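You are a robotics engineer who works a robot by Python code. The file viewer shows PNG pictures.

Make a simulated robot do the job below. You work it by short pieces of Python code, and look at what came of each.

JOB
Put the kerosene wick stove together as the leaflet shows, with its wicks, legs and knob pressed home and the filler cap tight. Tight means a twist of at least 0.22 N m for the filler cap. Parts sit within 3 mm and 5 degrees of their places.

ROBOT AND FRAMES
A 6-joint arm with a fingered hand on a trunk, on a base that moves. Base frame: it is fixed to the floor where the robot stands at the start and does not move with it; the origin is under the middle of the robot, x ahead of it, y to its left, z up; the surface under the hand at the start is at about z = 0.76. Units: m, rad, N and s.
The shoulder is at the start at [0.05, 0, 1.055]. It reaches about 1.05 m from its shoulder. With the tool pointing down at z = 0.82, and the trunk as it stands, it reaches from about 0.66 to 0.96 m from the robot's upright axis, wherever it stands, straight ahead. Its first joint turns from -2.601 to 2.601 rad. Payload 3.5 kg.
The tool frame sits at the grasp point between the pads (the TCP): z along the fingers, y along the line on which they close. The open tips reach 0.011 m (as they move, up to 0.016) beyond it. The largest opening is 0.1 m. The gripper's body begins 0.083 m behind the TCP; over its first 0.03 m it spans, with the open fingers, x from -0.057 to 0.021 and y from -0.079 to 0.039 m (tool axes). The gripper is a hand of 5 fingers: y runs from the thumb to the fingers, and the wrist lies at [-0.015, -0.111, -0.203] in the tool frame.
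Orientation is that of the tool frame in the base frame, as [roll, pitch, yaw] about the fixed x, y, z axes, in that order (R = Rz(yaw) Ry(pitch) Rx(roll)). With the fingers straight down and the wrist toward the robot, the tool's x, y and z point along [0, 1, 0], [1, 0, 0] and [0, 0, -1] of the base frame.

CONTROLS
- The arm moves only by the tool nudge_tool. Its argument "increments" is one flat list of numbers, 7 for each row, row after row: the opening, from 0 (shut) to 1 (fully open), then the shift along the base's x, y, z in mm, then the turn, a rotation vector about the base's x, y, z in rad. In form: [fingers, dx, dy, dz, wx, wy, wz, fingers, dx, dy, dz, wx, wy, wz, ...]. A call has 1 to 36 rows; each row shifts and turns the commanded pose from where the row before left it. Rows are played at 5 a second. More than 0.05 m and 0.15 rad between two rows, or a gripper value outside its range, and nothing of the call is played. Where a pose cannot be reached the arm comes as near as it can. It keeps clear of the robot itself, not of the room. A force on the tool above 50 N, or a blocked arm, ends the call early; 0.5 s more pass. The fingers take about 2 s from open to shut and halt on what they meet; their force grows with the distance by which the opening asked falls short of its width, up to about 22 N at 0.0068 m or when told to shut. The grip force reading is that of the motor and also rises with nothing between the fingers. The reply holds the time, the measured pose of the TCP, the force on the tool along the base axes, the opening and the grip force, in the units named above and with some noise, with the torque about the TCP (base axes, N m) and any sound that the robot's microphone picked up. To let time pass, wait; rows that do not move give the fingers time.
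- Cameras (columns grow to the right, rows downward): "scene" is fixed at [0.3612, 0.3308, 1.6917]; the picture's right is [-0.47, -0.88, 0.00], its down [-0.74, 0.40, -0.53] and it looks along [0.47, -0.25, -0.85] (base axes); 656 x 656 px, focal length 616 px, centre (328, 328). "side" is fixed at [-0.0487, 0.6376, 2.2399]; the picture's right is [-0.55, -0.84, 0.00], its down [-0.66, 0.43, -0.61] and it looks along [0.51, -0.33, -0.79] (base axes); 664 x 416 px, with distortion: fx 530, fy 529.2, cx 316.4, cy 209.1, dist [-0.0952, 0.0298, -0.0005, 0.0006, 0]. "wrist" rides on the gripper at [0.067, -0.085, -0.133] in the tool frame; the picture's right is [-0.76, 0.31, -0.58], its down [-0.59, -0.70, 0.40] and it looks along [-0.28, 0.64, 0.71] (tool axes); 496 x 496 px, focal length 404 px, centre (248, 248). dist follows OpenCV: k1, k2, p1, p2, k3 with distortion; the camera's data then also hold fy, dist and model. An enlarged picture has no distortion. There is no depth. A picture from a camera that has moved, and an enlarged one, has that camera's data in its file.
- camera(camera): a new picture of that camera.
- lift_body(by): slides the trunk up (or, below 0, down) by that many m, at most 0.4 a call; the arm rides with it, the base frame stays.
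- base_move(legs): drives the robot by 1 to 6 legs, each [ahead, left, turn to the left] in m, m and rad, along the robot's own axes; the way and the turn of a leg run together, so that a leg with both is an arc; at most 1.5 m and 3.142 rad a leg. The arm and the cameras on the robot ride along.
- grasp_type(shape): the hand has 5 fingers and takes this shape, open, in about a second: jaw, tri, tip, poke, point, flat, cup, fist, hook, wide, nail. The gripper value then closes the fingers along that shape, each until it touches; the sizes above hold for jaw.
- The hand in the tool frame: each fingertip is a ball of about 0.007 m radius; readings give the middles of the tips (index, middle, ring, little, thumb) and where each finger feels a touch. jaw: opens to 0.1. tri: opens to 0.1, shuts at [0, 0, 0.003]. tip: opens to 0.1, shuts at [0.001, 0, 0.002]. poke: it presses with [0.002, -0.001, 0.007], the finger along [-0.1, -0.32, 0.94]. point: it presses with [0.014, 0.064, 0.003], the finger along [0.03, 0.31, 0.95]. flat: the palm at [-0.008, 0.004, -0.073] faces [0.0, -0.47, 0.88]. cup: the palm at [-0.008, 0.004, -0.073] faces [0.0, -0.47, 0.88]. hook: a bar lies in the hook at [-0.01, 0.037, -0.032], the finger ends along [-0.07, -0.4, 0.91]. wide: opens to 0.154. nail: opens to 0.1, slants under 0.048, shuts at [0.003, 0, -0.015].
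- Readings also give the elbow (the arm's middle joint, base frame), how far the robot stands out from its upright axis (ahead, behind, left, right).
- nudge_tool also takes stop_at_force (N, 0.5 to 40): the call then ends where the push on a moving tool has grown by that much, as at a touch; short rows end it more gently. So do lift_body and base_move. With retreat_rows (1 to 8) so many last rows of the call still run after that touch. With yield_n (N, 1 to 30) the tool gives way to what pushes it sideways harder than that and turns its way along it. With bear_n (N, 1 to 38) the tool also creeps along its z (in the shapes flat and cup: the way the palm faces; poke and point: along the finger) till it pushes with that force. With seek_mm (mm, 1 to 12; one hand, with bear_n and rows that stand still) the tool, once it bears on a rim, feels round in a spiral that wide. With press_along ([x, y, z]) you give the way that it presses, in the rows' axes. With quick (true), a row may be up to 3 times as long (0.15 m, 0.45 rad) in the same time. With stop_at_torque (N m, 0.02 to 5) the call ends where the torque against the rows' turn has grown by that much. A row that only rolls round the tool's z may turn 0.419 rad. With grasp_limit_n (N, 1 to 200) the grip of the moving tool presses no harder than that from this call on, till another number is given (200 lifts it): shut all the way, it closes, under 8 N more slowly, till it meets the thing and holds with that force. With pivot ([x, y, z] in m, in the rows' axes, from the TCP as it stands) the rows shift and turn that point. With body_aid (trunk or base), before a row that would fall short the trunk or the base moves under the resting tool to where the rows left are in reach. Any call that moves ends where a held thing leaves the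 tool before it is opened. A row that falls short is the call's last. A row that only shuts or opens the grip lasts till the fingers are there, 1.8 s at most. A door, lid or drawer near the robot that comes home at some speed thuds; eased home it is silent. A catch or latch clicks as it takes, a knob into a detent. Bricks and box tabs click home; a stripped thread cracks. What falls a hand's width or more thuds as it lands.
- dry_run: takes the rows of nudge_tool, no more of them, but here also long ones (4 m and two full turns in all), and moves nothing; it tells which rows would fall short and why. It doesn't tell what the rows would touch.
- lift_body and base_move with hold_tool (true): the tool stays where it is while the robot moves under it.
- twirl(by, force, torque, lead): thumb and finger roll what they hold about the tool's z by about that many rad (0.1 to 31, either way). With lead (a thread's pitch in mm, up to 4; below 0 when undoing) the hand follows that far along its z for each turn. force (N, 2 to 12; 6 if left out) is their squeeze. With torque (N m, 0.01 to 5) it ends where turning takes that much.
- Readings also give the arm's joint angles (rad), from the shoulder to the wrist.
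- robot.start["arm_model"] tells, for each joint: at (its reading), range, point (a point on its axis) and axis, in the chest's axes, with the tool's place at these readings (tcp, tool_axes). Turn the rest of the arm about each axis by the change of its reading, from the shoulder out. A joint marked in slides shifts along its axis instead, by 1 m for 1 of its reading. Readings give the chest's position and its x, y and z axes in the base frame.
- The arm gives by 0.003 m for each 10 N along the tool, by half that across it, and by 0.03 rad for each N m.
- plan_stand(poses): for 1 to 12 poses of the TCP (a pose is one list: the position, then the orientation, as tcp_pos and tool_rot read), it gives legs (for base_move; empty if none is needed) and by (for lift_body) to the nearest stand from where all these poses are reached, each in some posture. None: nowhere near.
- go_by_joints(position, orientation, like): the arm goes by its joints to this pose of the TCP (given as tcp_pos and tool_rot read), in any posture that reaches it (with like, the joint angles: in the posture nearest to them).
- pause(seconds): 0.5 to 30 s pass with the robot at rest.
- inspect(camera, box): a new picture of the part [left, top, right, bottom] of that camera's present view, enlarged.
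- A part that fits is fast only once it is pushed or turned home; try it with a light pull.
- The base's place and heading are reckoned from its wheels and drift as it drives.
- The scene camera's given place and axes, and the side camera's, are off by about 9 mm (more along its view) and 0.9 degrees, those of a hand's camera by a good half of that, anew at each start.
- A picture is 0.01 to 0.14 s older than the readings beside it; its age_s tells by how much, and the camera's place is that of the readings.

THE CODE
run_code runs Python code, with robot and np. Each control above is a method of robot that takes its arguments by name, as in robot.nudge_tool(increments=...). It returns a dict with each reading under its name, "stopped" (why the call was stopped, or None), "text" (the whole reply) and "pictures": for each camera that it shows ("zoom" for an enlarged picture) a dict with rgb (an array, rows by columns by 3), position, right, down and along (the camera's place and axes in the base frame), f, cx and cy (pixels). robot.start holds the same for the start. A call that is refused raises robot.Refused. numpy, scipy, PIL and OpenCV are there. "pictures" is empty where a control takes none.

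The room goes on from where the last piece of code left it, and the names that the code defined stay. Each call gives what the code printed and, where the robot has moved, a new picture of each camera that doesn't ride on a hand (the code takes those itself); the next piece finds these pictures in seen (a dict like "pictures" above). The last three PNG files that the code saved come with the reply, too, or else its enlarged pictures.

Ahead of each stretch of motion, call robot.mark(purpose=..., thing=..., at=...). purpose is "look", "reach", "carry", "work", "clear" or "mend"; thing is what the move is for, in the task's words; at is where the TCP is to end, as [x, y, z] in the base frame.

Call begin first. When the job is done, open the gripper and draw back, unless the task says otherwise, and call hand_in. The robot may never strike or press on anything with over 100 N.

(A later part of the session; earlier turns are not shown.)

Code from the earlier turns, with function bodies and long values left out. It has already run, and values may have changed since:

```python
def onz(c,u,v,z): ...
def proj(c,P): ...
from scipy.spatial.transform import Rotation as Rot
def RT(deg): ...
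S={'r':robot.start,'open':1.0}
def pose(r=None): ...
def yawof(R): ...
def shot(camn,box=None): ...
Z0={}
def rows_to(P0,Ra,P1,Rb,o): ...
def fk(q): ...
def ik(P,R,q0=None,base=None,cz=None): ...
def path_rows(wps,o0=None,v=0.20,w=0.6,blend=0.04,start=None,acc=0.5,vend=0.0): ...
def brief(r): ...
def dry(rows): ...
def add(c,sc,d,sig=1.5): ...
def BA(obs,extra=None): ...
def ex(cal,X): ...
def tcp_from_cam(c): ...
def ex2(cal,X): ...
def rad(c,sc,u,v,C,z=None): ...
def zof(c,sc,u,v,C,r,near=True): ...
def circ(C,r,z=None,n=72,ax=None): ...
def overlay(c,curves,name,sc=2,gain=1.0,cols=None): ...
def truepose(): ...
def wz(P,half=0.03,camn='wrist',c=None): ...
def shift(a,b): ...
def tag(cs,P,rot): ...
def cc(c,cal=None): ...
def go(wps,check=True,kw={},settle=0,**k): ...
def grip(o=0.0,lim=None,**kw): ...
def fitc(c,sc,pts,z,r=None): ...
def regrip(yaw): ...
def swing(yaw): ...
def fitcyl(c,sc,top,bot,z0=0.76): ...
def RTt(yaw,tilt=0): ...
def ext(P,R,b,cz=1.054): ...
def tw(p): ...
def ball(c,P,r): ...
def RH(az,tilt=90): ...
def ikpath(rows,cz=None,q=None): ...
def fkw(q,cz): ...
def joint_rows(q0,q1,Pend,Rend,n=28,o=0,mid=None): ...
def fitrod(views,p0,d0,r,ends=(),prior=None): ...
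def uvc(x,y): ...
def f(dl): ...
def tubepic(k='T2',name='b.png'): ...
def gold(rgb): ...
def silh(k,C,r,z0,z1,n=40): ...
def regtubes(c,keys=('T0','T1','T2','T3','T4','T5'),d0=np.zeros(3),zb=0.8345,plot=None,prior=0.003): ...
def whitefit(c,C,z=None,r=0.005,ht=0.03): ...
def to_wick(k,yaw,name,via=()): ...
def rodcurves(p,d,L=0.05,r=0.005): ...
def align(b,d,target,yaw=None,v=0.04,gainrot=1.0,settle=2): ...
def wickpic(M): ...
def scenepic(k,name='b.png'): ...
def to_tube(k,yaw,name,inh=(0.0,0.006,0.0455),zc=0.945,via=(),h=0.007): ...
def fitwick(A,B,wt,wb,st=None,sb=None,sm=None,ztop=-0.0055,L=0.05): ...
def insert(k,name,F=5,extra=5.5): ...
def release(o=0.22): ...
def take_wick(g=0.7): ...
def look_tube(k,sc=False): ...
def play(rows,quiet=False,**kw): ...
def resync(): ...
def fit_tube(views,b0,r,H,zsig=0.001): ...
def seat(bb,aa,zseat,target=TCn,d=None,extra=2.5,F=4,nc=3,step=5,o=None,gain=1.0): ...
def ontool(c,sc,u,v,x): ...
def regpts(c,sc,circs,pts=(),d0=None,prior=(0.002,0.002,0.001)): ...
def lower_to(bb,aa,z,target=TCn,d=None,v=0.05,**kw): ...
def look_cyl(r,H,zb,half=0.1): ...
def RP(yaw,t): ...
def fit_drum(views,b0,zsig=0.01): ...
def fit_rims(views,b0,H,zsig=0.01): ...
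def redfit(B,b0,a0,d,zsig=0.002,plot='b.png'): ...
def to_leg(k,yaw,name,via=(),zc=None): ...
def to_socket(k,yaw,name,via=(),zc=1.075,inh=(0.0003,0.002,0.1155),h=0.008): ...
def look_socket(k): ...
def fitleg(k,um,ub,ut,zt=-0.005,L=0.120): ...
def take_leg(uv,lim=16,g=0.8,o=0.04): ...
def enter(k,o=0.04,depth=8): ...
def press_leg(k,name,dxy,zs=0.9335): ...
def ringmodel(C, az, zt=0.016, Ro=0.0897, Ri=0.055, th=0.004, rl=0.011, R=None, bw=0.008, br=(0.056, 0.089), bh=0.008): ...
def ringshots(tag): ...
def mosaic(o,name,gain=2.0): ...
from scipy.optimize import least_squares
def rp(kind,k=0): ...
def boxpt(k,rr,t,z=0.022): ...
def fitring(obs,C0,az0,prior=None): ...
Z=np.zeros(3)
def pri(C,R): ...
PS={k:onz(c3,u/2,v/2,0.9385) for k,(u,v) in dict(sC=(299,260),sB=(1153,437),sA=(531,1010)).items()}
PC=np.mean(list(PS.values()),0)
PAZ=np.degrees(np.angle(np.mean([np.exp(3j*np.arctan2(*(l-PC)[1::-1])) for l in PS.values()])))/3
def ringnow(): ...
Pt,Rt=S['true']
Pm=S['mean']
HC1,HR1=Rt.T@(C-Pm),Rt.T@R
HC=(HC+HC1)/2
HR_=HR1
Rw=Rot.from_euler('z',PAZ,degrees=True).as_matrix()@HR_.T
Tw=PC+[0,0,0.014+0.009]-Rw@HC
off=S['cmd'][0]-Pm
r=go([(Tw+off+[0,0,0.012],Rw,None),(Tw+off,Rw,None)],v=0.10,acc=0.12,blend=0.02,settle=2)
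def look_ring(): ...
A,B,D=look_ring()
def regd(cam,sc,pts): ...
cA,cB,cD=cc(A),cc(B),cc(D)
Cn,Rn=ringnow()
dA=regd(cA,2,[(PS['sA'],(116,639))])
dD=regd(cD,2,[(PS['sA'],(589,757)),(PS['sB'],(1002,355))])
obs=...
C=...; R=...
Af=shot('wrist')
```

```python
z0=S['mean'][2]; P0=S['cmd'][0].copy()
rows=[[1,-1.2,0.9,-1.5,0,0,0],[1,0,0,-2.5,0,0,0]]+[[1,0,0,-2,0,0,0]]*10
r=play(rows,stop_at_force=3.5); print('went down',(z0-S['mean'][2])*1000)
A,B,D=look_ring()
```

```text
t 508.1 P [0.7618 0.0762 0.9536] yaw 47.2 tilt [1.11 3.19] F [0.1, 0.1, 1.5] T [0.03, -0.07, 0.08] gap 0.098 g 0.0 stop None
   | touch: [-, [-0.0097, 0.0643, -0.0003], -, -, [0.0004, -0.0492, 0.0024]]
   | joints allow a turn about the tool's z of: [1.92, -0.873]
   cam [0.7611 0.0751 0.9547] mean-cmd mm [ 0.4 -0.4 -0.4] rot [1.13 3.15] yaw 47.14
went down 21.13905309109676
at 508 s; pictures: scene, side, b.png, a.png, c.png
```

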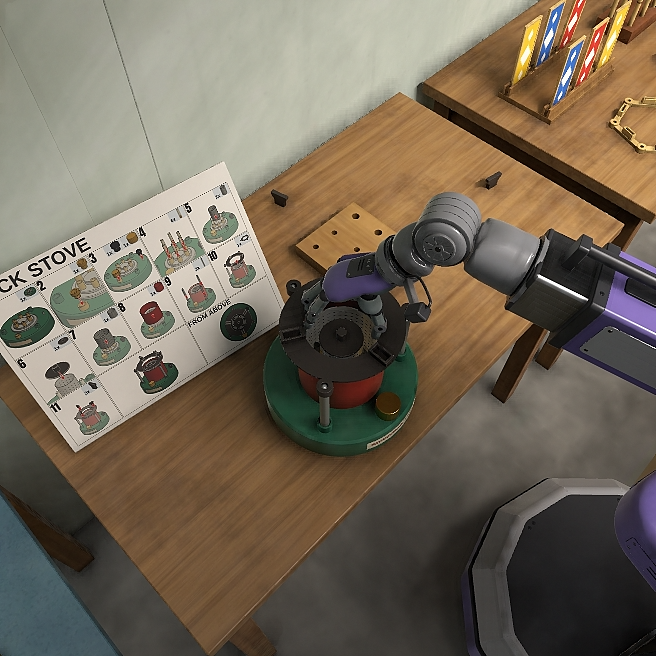

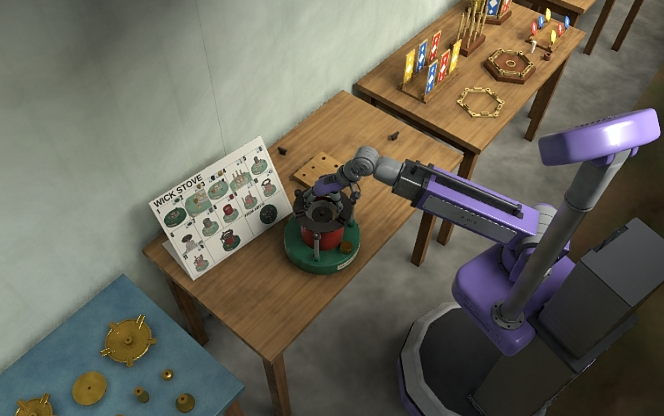

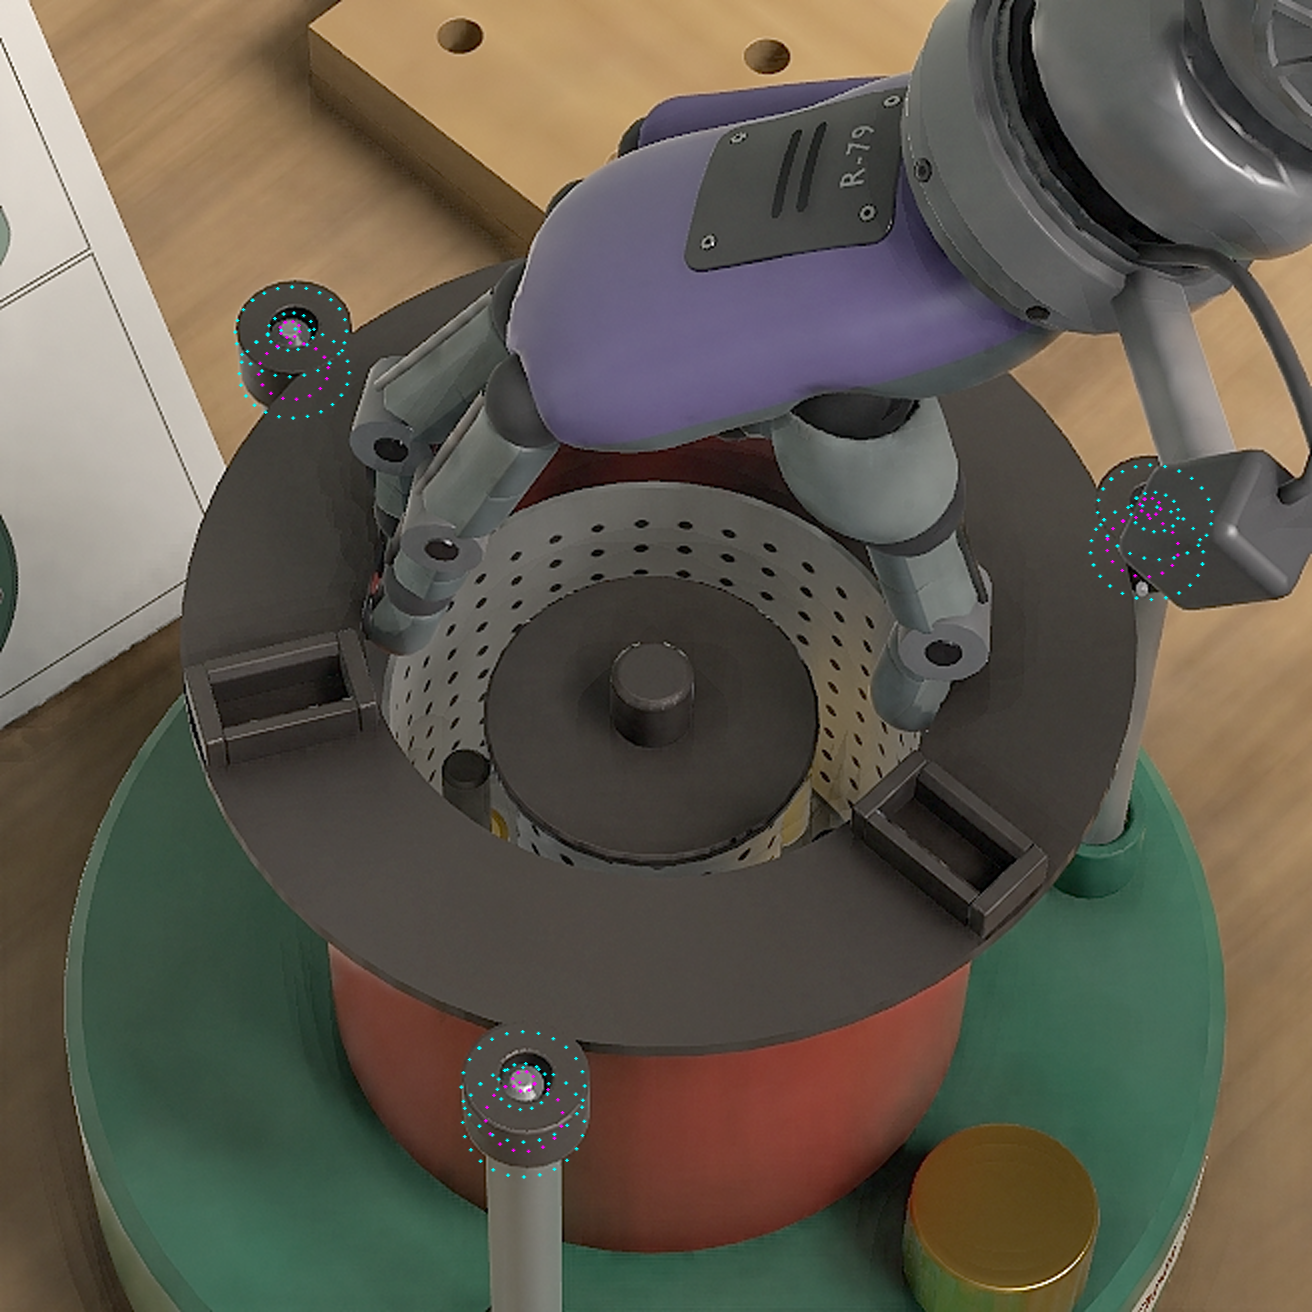

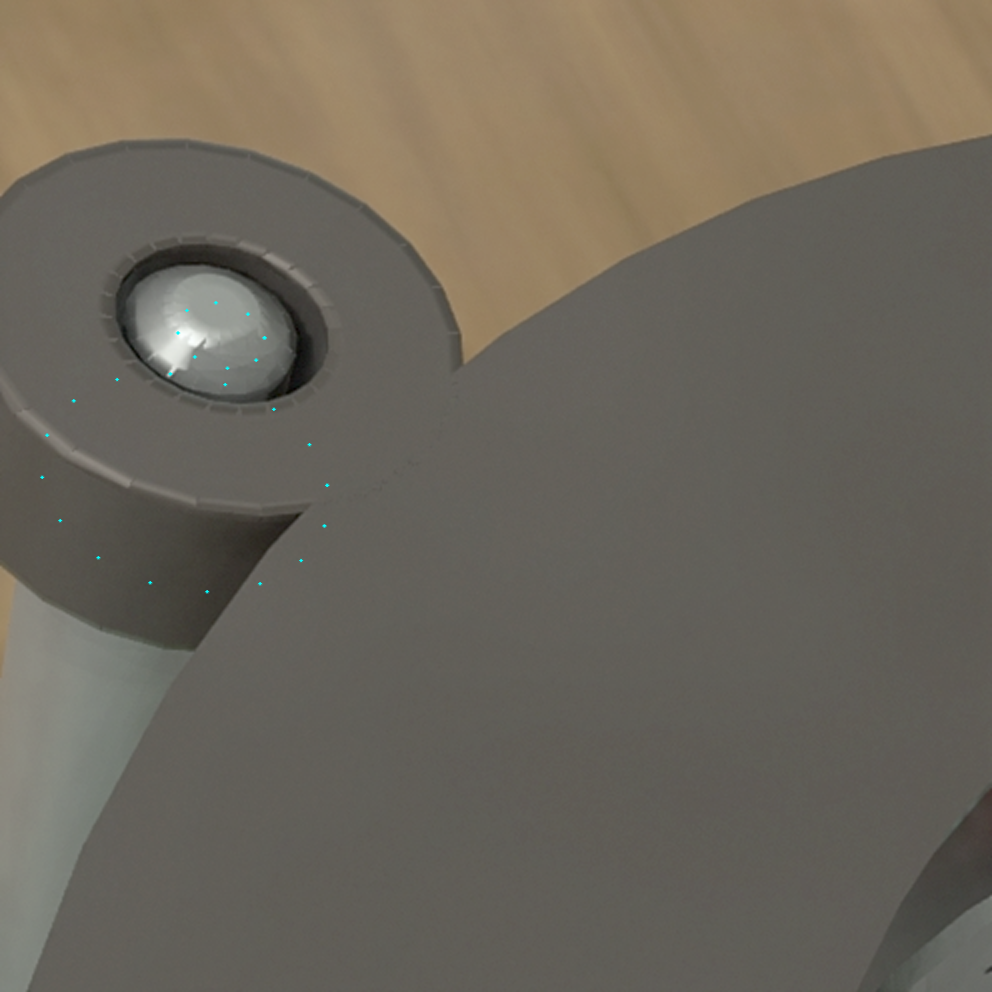

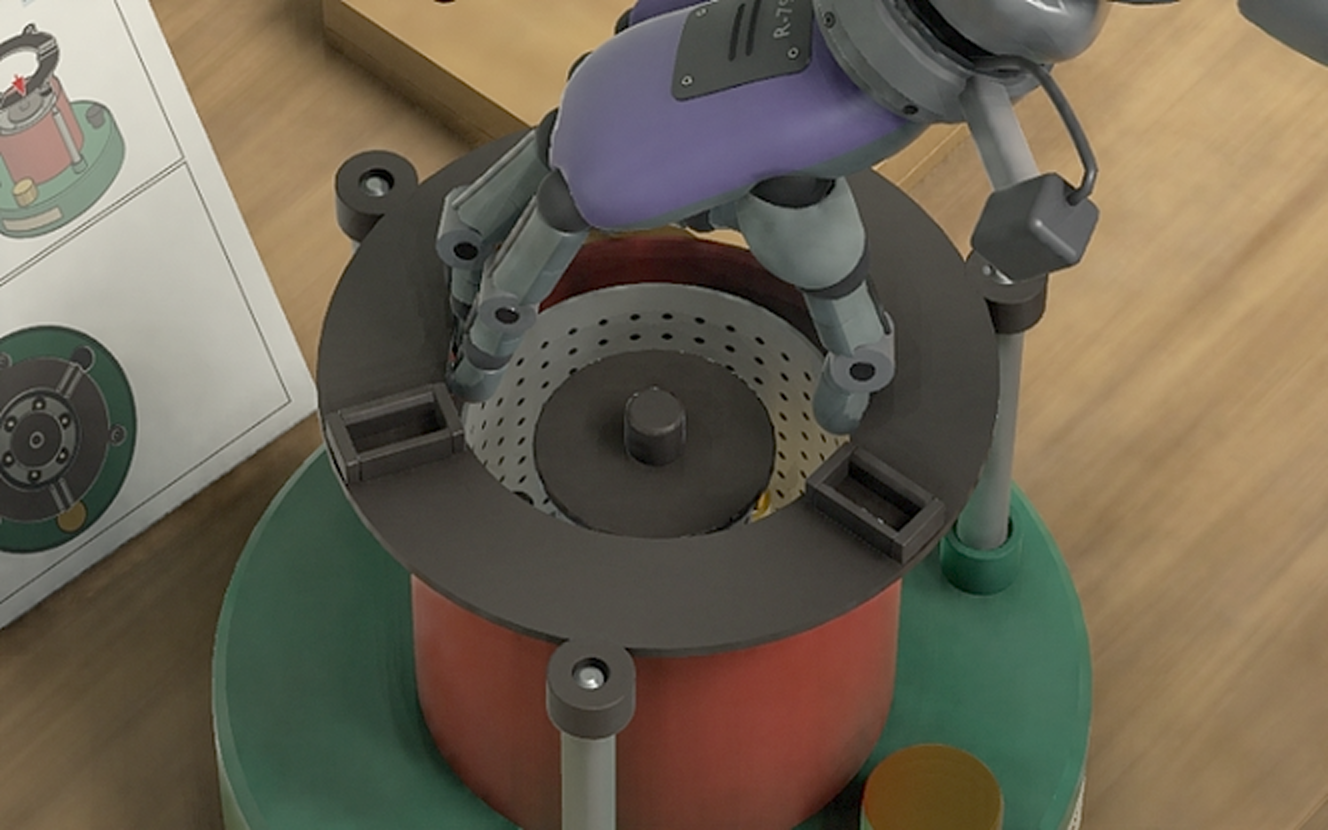

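```python
Z0['s1z']=wz([1.19,-0.015,0.775],0.035,'scene'); Z0['s2z']=wz([1.03,-0.42,0.775],0.035,'scene')
for k in('s1z','s2z','s3n'): print(k,Z0[k]['rgb'].shape,Z0[k]['f'])
overlay(Z0['s1z'],[],'a.png',sc=1.5,gain=1.6); overlay(Z0['s2z'],[],'b.png',sc=1.5,gain=1.6); overlay(Z0['s3n'],[],'c.png',sc=1.5,gain=1.6)
```

```text
s1z (656, 656, 3) 3641.7
s2z (656, 656, 3) 3641.7
s3n (656, 656, 3) 3641.7
at 508 s; pictures: a.png, b.png, c.png
```

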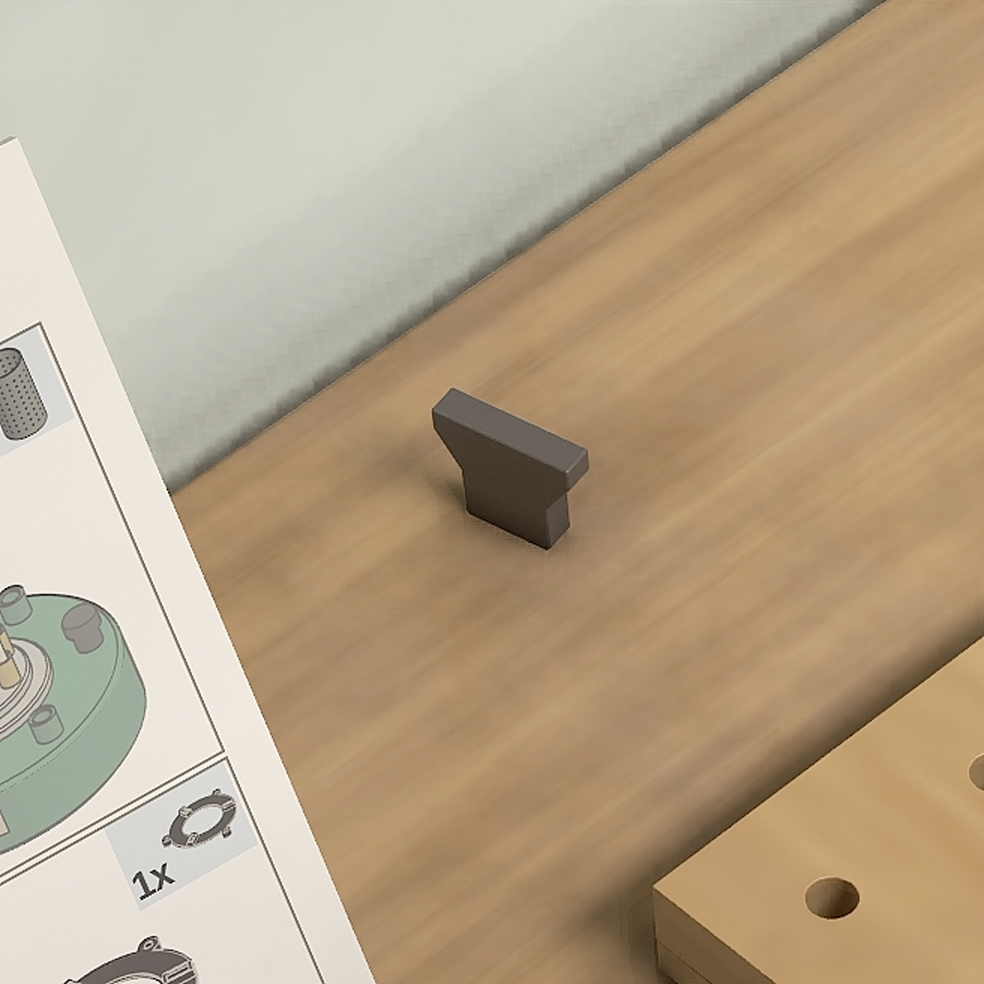

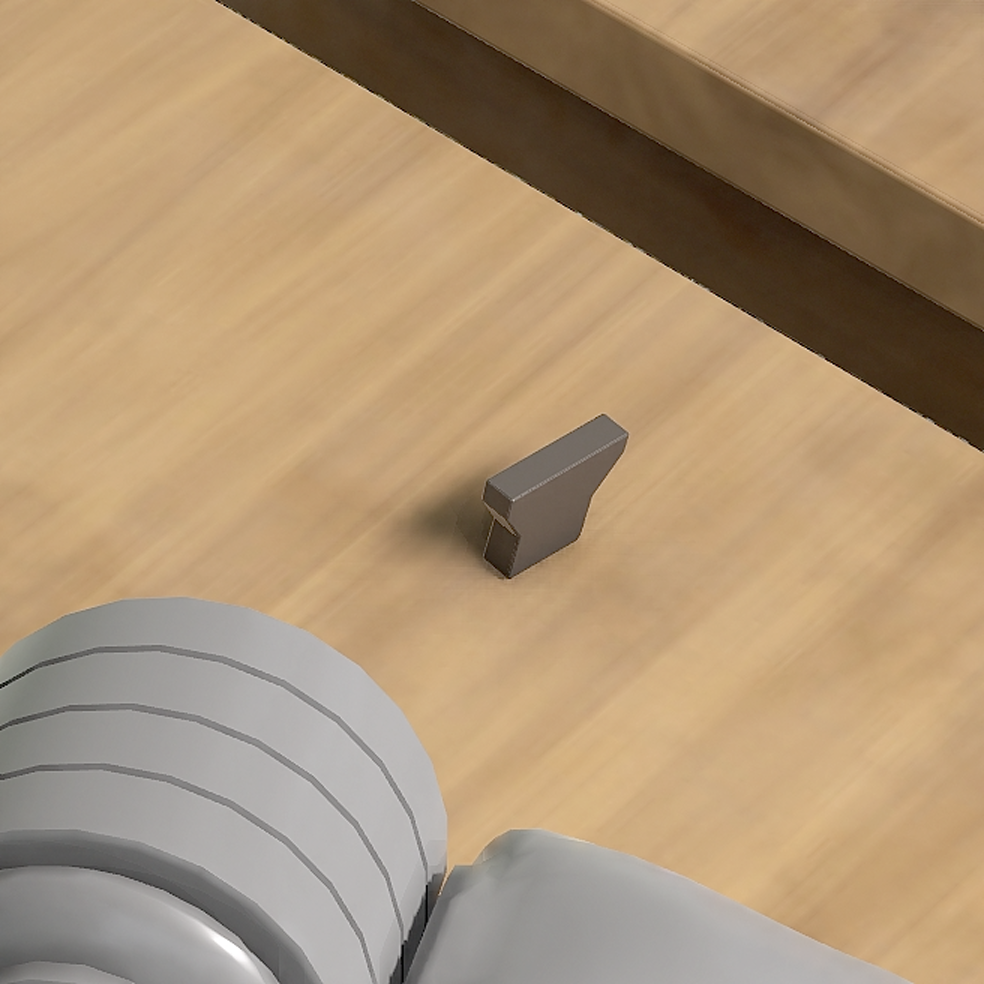

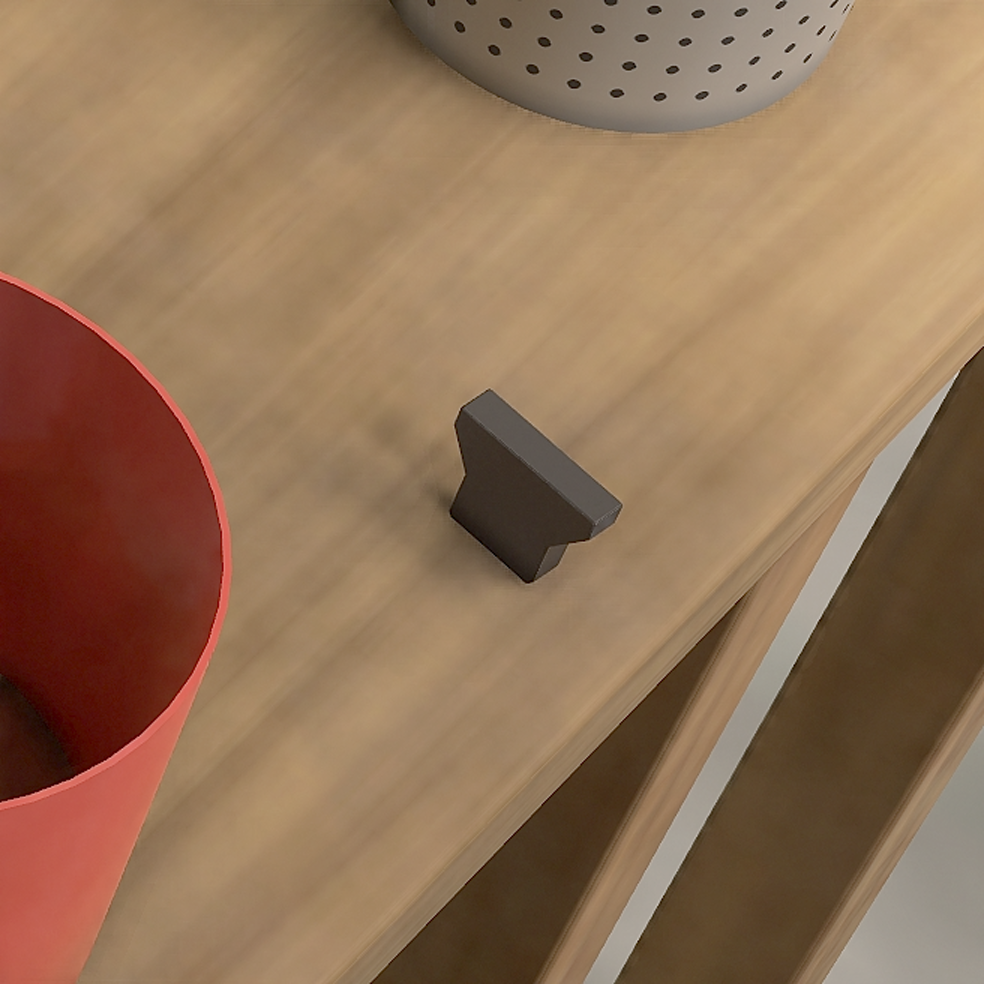

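```python
SO={'s1':('s1z',[((1,-1,1),(452,388)),((1,1,1),(432,410)),((-1,1,1),(567,472)),((-1,-1,1),(588,450)),((1,1,0),(467,511)),((-1,1,0),(549,549)),((-1,-1,0),(569,526))],[1.19,-0.015,30]),
 's2':('s2z',[((1,1,1),(604,413)),((1,-1,1),(629,433)),((-1,-1,1),(511,500)),((-1,1,1),(486,482)),((-1,1,0),(484,558)),((-1,-1,0),(509,579)),((1,-1,0),(580,538))],[1.03,-0.42,-75]),
 's3':('s3n',[((1,-1,1),(490,389)),((1,1,1),(461,409)),((-1,1,1),(594,523)),((-1,-1,1),(622,505)),((1,1,0),(450,514)),((-1,1,0),(530,585)),((-1,-1,0),(557,565))],[0.777,-0.34,10])}
def res(x):
    Lt,Lb,th,H=x[:4]; o=[]
    for i,(k,(pic,pts,_)) in enumerate(SO.items()):
        c=cc(Z0[pic]); px,py,a=x[4+3*i:7+3*i]; Rz=Rot.from_euler('z',a).as_matrix()
        for (sx,sy,t),uv in pts:
            P=np.array([px,py,0.76])+Rz@np.array([sx*(Lt if t else Lb)/2,sy*th/2,H*t]); o+=list(proj(c,P)*1.5-uv)
    return o
x0=[0.04,0.025,0.008,0.03]+[v for k in SO for v in (SO[k][2][0],SO[k][2][1],np.radians(SO[k][2][2]))]
s=least_squares(res,x0,x_scale=[.001]*4+[.001,.001,.02]*3); print(s.x[:4],np.round(s.fun,1))
SP={k:(np.r_[s.x[4+3*i:6+3*i],0.76],np.degrees(s.x[6+3*i])) for i,k in enumerate(SO)}; print(SP)
# slot size from the ring on the table
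c=cc(Z0['ringz'])
for nm,pp in dict(left=[(263,660),(388,639),(405,671),(277,698)],top=[(769,291),(819,298),(799,384),(745,377)],near=[(968,752),(1061,818),(1028,847),(937,778)]).items():
    Q=[onz(c,u/2,v/2,0.782) for u,v in pp]; print(nm,[round(np.linalg.norm(Q[i]-Q[(i+1)%4])*1000,1) for i in range(4)],np.linalg.norm(np.mean(Q,0)[:2]-[1.123,-0.2641]))
```

```text
[0.0372 0.0229 0.0083 0.0287] [ 0.2 -0.5 -0.4 -0.1  0.4  0.2 -0.3 -0.6 -0.   0.1  0.1  0.2  0.   0.6 -0.1  0.8  0.1  1.2  1.4  1.1  1.4 -1.6 -0.5 -0.2 -1.  -0.6 -1.3 -0.6 -0.4
  0.6  0.7 -0.7  1.   1.4  1.1  0.2 -1.  -0.7 -1.  -1.  -0.4  0.1]
{'s1': (array([ 1.1929, -0.0216,  0.76  ]), np.float64(29.174267299535156)), 's2': (array([ 1.0219, -0.429 ,  0.76  ]), np.float64(-83.47118290685039)), 's3': (array([ 0.7727, -0.3446,  0.76  ]), np.float64(7.008528536089144))}
left [np.float64(24.4), np.float64(8.9), np.float64(25.3), np.float64(10.2)] 0.07332086060880416
top [np.float64(9.9), np.float64(24.9), np.float64(10.5), np.float64(25.1)] 0.07358320615755659
near [np.float64(23.1), np.float64(10.0), np.float64(23.3), np.float64(9.2)] 0.07374361601124696
at 508 s; pictures: none, as the robot has not moved
```

```python
SLOT={a:np.r_[PC[:2]+0.0735*np.array([np.cos(np.radians(a)),np.sin(np.radians(a))]),0.9615] for a in (76.5,196.5,-43.5)}
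def drypath(wps):
    P,R=S['cmd']; rows=[]
    for p,y in wps:
        Rr=RT(y) if np.isscalar(y) else y
        rows.append([0.3,*((np.array(p)-P)*1000),*Rot.from_matrix(Rr@R.T).as_rotvec()]); P,R=np.array(p),Rr
    return dry(rows)
up=lambda p,z:np.r_[p[:2],z]
s1,s2,s3=[SP[k][0] for k in('s1','s2','s3')]
print('s3 97 ->196.5',drypath([(up(PC,1.0),47),([0.79,-0.15,1.0],75),(up(s3,0.86),97),(up(s3,0.785),97),(up(s3,0.9),97),([0.76,-0.14,1.01],100),(up(SLOT[196.5],1.01),106.5),(up(SLOT[196.5],0.978),106.5)]))
print('s2 ->-43.5',drypath([(up(PC,1.0),47),(up(s2,0.86),6.5),(up(s2,0.785),6.5),(up(SLOT[-43.5],1.01),46.5),(up(SLOT[-43.5],0.978),46.5)]))
print('s2 ->76.5',drypath([(up(PC,1.0),47),(up(s2,0.86),6.5),(up(s2,0.785),6.5),(up(SLOT[76.5],1.01),-13.5),(up(SLOT[76.5],0.978),-13.5)]))
print('s1',drypath([(up(PC,1.0),47),(up(s1,0.86),29),(up(s1,0.785),29)]))
```

```text
s3 97 ->196.5 would fall short: row 3, 4, 5, 6, 7, 8 (row 3: the arm would meet the robot's body; short by 0.239 m and 0.384 rad; the last pose is in reach with the trunk moved by 0.1 m; with body_aid the robot looks for a place from which the rows are in reach)
s2 ->-43.5 every row is in reach
s2 ->76.5 every row is in reach
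s1 would fall short: row 2, 3 (row 2: joint 3 at its end (1 is at the shoulder); short by 0.031 m and 0.017 rad; no clear posture reaches the last pose from here; it does with the base 0.1 m ahead and 0.0 to the left; with body_aid the robot looks for a place from which the rows are in reach)
at 508 s; pictures: scene, side
```

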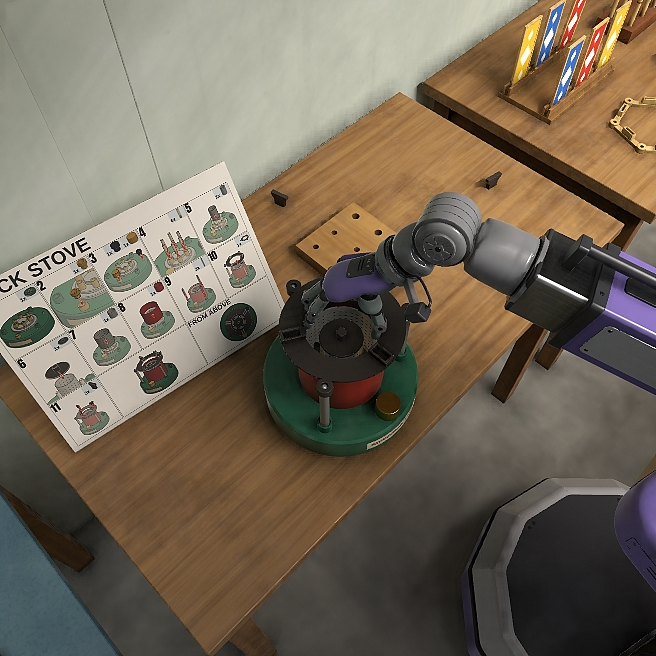

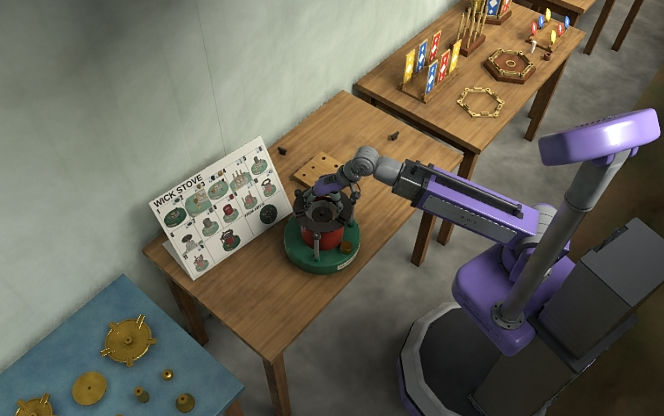

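```python
LT,LB,TH,HS=0.0372,0.0229,0.0082,0.0287
def supmodel(C,R,n=7):
    if np.isscalar(R): R=Rot.from_euler('z',R,degrees=True).as_matrix()
    def seg(a,b,n): return [np.array(a)+(np.array(b)-np.array(a))*t for t in np.linspace(0,1,n)]
    top=[];bot=[]
    for s in(-1,1):
        top+=seg([-LT/2,s*TH/2,HS],[LT/2,s*TH/2,HS],n)+[np.array([s*LT/2,0,HS])]
        bot+=seg([-LB/2,s*TH/2,0],[LB/2,s*TH/2,0],5)+[np.array([s*LB/2,0,0])]
    return [np.array(C)+np.array(x)@R.T for x in(top,bot)]
P0=S['cmd'][0].copy()
robot.mark(purpose='clear',thing='top ring',at=[float(P0[0]),float(P0[1]),1.0])
r=play([[0.52,0,0,0,0,0,0]])
G=np.r_[s2[:2],0.784]; YS=SP['s2'][1]+90
robot.mark(purpose='reach',thing='first pan support',at=[float(x) for x in G])
r=go([(np.r_[P0[:2],1.005],None,0.5),(np.array([0.88,-0.14,0.99]),RT(28),0.35),(G+[0,0,0.08],RT(YS),0.26),(G+[0,0,0.026],RT(YS),0.26)],v=0.22,settle=2,blend=0.04)
A=wz(s2+[0,0,0.025],0.04); overlay(A,supmodel(*SP['s2']),'a.png',sc=2,gain=1.6)
B=wz(PC+[0,0,0.0],0.125,'scene'); Z0['ringon']=B; overlay(B,[],'b.png',sc=2,gain=1.6)
Cz=wz(s2+[0,0,0.025],0.04,'scene'); overlay(Cz,supmodel(*SP['s2']),'c.png',sc=1.5,gain=1.6)
```

```text
t 508.8 P [0.7627 0.0758 0.9545] yaw 47.1 tilt [1.03 3.26] F [-0.7, 0.3, 0.2] T [-0.01, 0.03, 0.0] gap 0.0741 g 0.1 stop None
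   | mean force: [1.06, 1.38, 1.67]
   | joints allow a turn about the tool's z of: [1.92, -0.873]
   cam [0.7614 0.075  0.9544] mean-cmd mm [ 0.8 -0.5  0. ] rot [1.   3.27] yaw 47.02
t 513.5 P [ 1.022  -0.4291  0.8091] yaw 6.7 tilt [0.22 0.06] F [0.5, -0.3, 0.2] T [0.0, -0.01, -0.01] gap 0.0253 g 0.0 stop None
   | mean force: [-0.01, -0.26, -0.54]
   | joints allow a turn about the tool's z of: [2.618, -1.92]
   cam [ 1.0231 -0.4297  0.8087] mean-cmd mm [ 0.7 -0.4 -1.1] rot [0.17 0.03] yaw 6.78
at 514 s; pictures: scene, side, a.png, b.png, c.png
```

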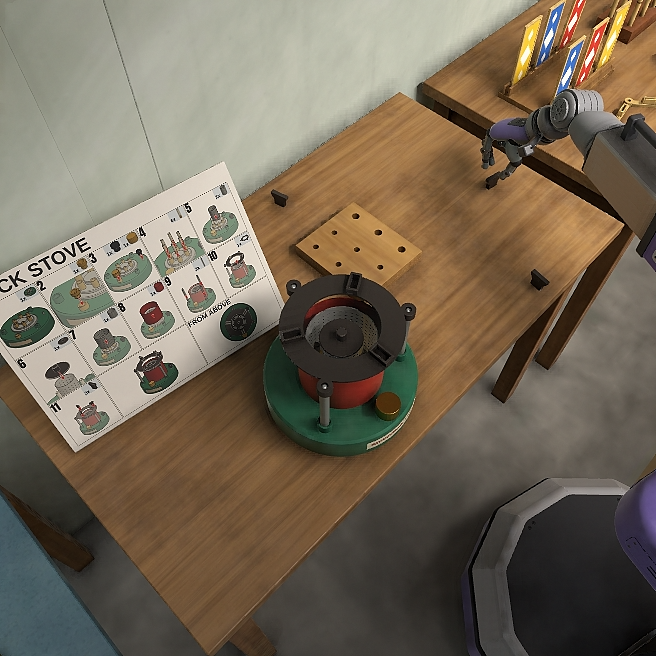

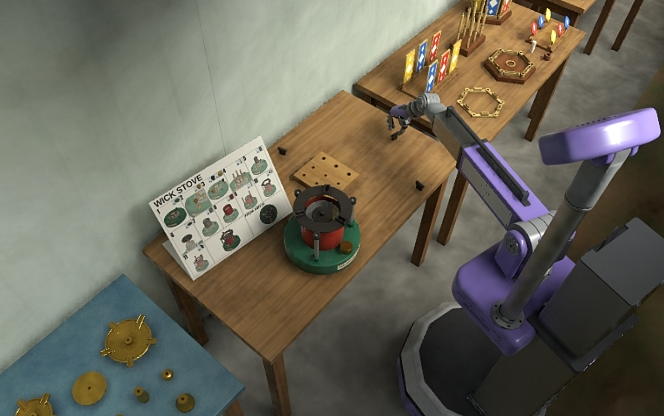

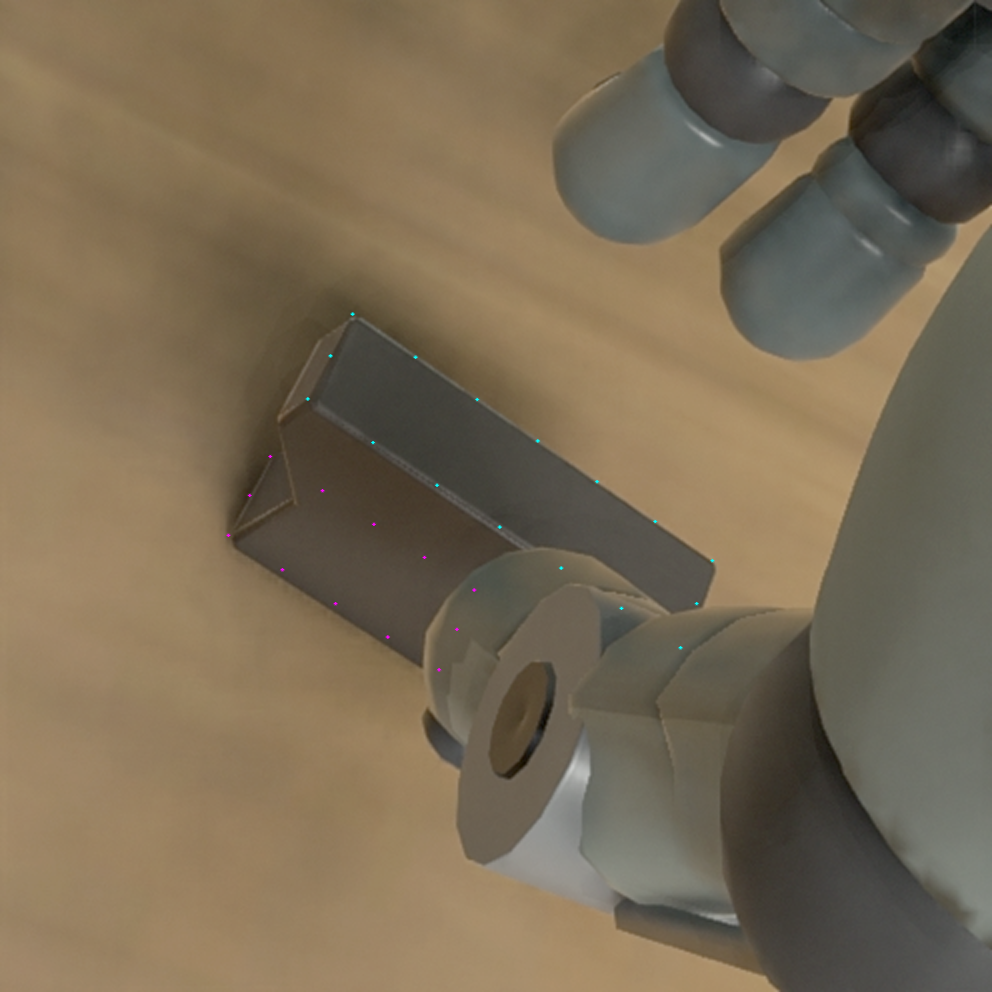

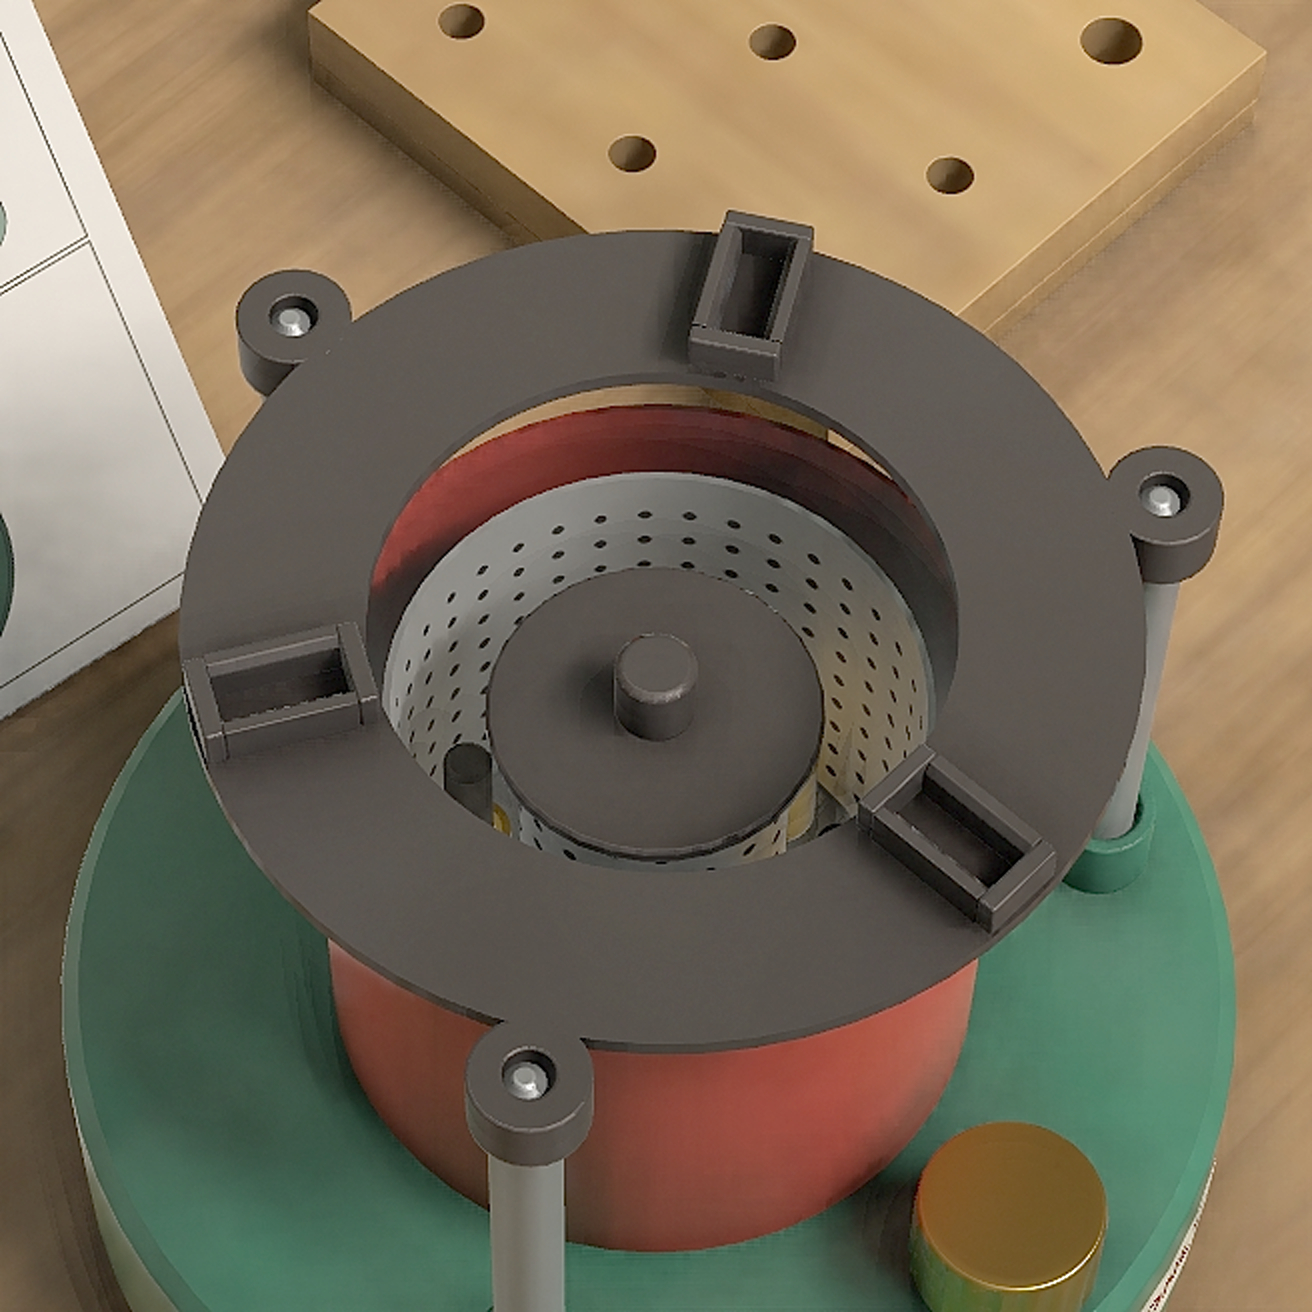

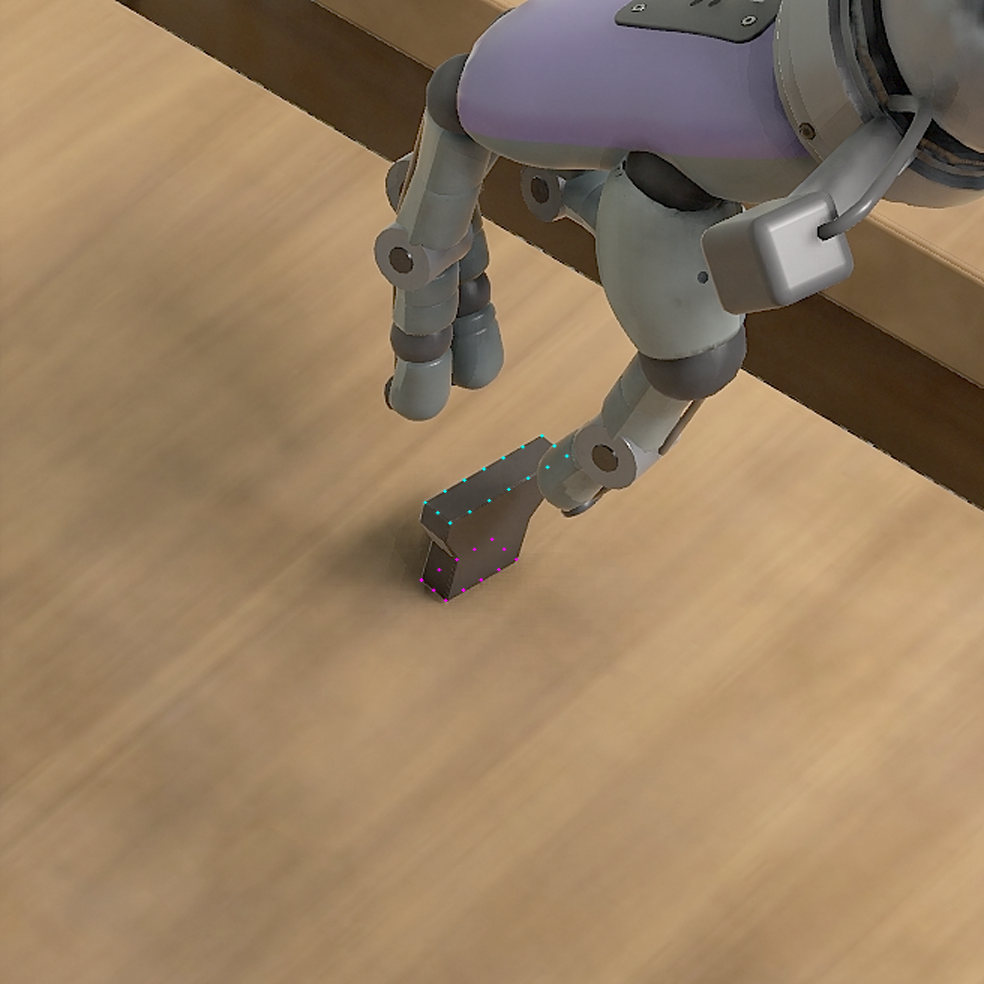

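```python
cB=cc(B); C,R=fitring([(cB,2,rp('lug',0),(293,314),Z),(cB,2,rp('lug',1),(529,1072),Z),(cB,2,rp('lug',2),(1164,494),Z)],PC,PAZ); print(C-PC)
dl=G-S['true'][0]; dl[:2]*=0.7; dl[2]=G[2]-S['mean'][2]; print(dl)
go([(S['cmd'][0]+dl,None,0.22)],v=0.07)
r=play([[0.1,0,0,0,0,0,0]]+[[0,0,0,0,0,0,0]]*2,grasp_limit_n=9); print(r['fingertips'])
A=wz(s2+[0,0,0.018],0.035); overlay(A,supmodel(*SP['s2']),'a.png',sc=2,gain=1.8)
Cz=wz(s2+[0,0,0.025],0.04,'scene'); overlay(Cz,supmodel(*SP['s2']),'c.png',sc=1.5,gain=1.6)
```

```text
C [0.7681 0.0803 0.9404] tilt [0.19 0.16] az 16.44 res [-0. -0.  0. -0.  0.  0.]
lug bottoms [array([0.8637, 0.1085, 0.9402]), array([0.696 , 0.1489, 0.9408]), array([ 0.7448, -0.0166,  0.9401])]
[-0.0005 -0.0004  0.0019]
[-0.0009  0.0005 -0.0249]
t 514.5 P [ 1.0222 -0.4294  0.7842] yaw 6.7 tilt [0.22 0.06] F [0.1, 0.1, -0.2] T [0.01, 0.0, -0.01] gap 0.022 g 0.2 stop None
   | joints allow a turn about the tool's z of: [2.618, -1.745]
   cam [ 1.0225 -0.4301  0.7841] mean-cmd mm [ 1.1 -1.1 -0.6] rot [ 0.26 -0.05] yaw 6.84
t 516.4 P [ 1.0221 -0.4294  0.7843] yaw 6.7 tilt [0.22 0.06] F [0.4, 0.0, 0.2] T [-0.02, -0.02, 0.0] gap 0.0113 g 8.8 stop None
   | mean force: [0.09, -0.02, -0.03]
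   | touch: [[0.0088, 0.0065, 0.0025], [-0.0081, 0.0042, 0.0014], -, -, [-0.0003, -0.003, 0.0023]]
   | joints allow a turn about the tool's z of: [2.618, -1.745]
   cam [ 1.0224 -0.4301  0.7842] mean-cmd mm [ 0.7 -0.8 -0.3] rot [ 0.25 -0.03] yaw 6.82
[[0.0076, 0.013, 0.0036], [-0.0089, 0.0101, 0.003], [-0.0227, -0.0195, -0.0479], [-0.0317, -0.0184, -0.0581], [0.0004, -0.009, 0.0009]]
at 516 s; pictures: scene, side, a.png, c.png
```

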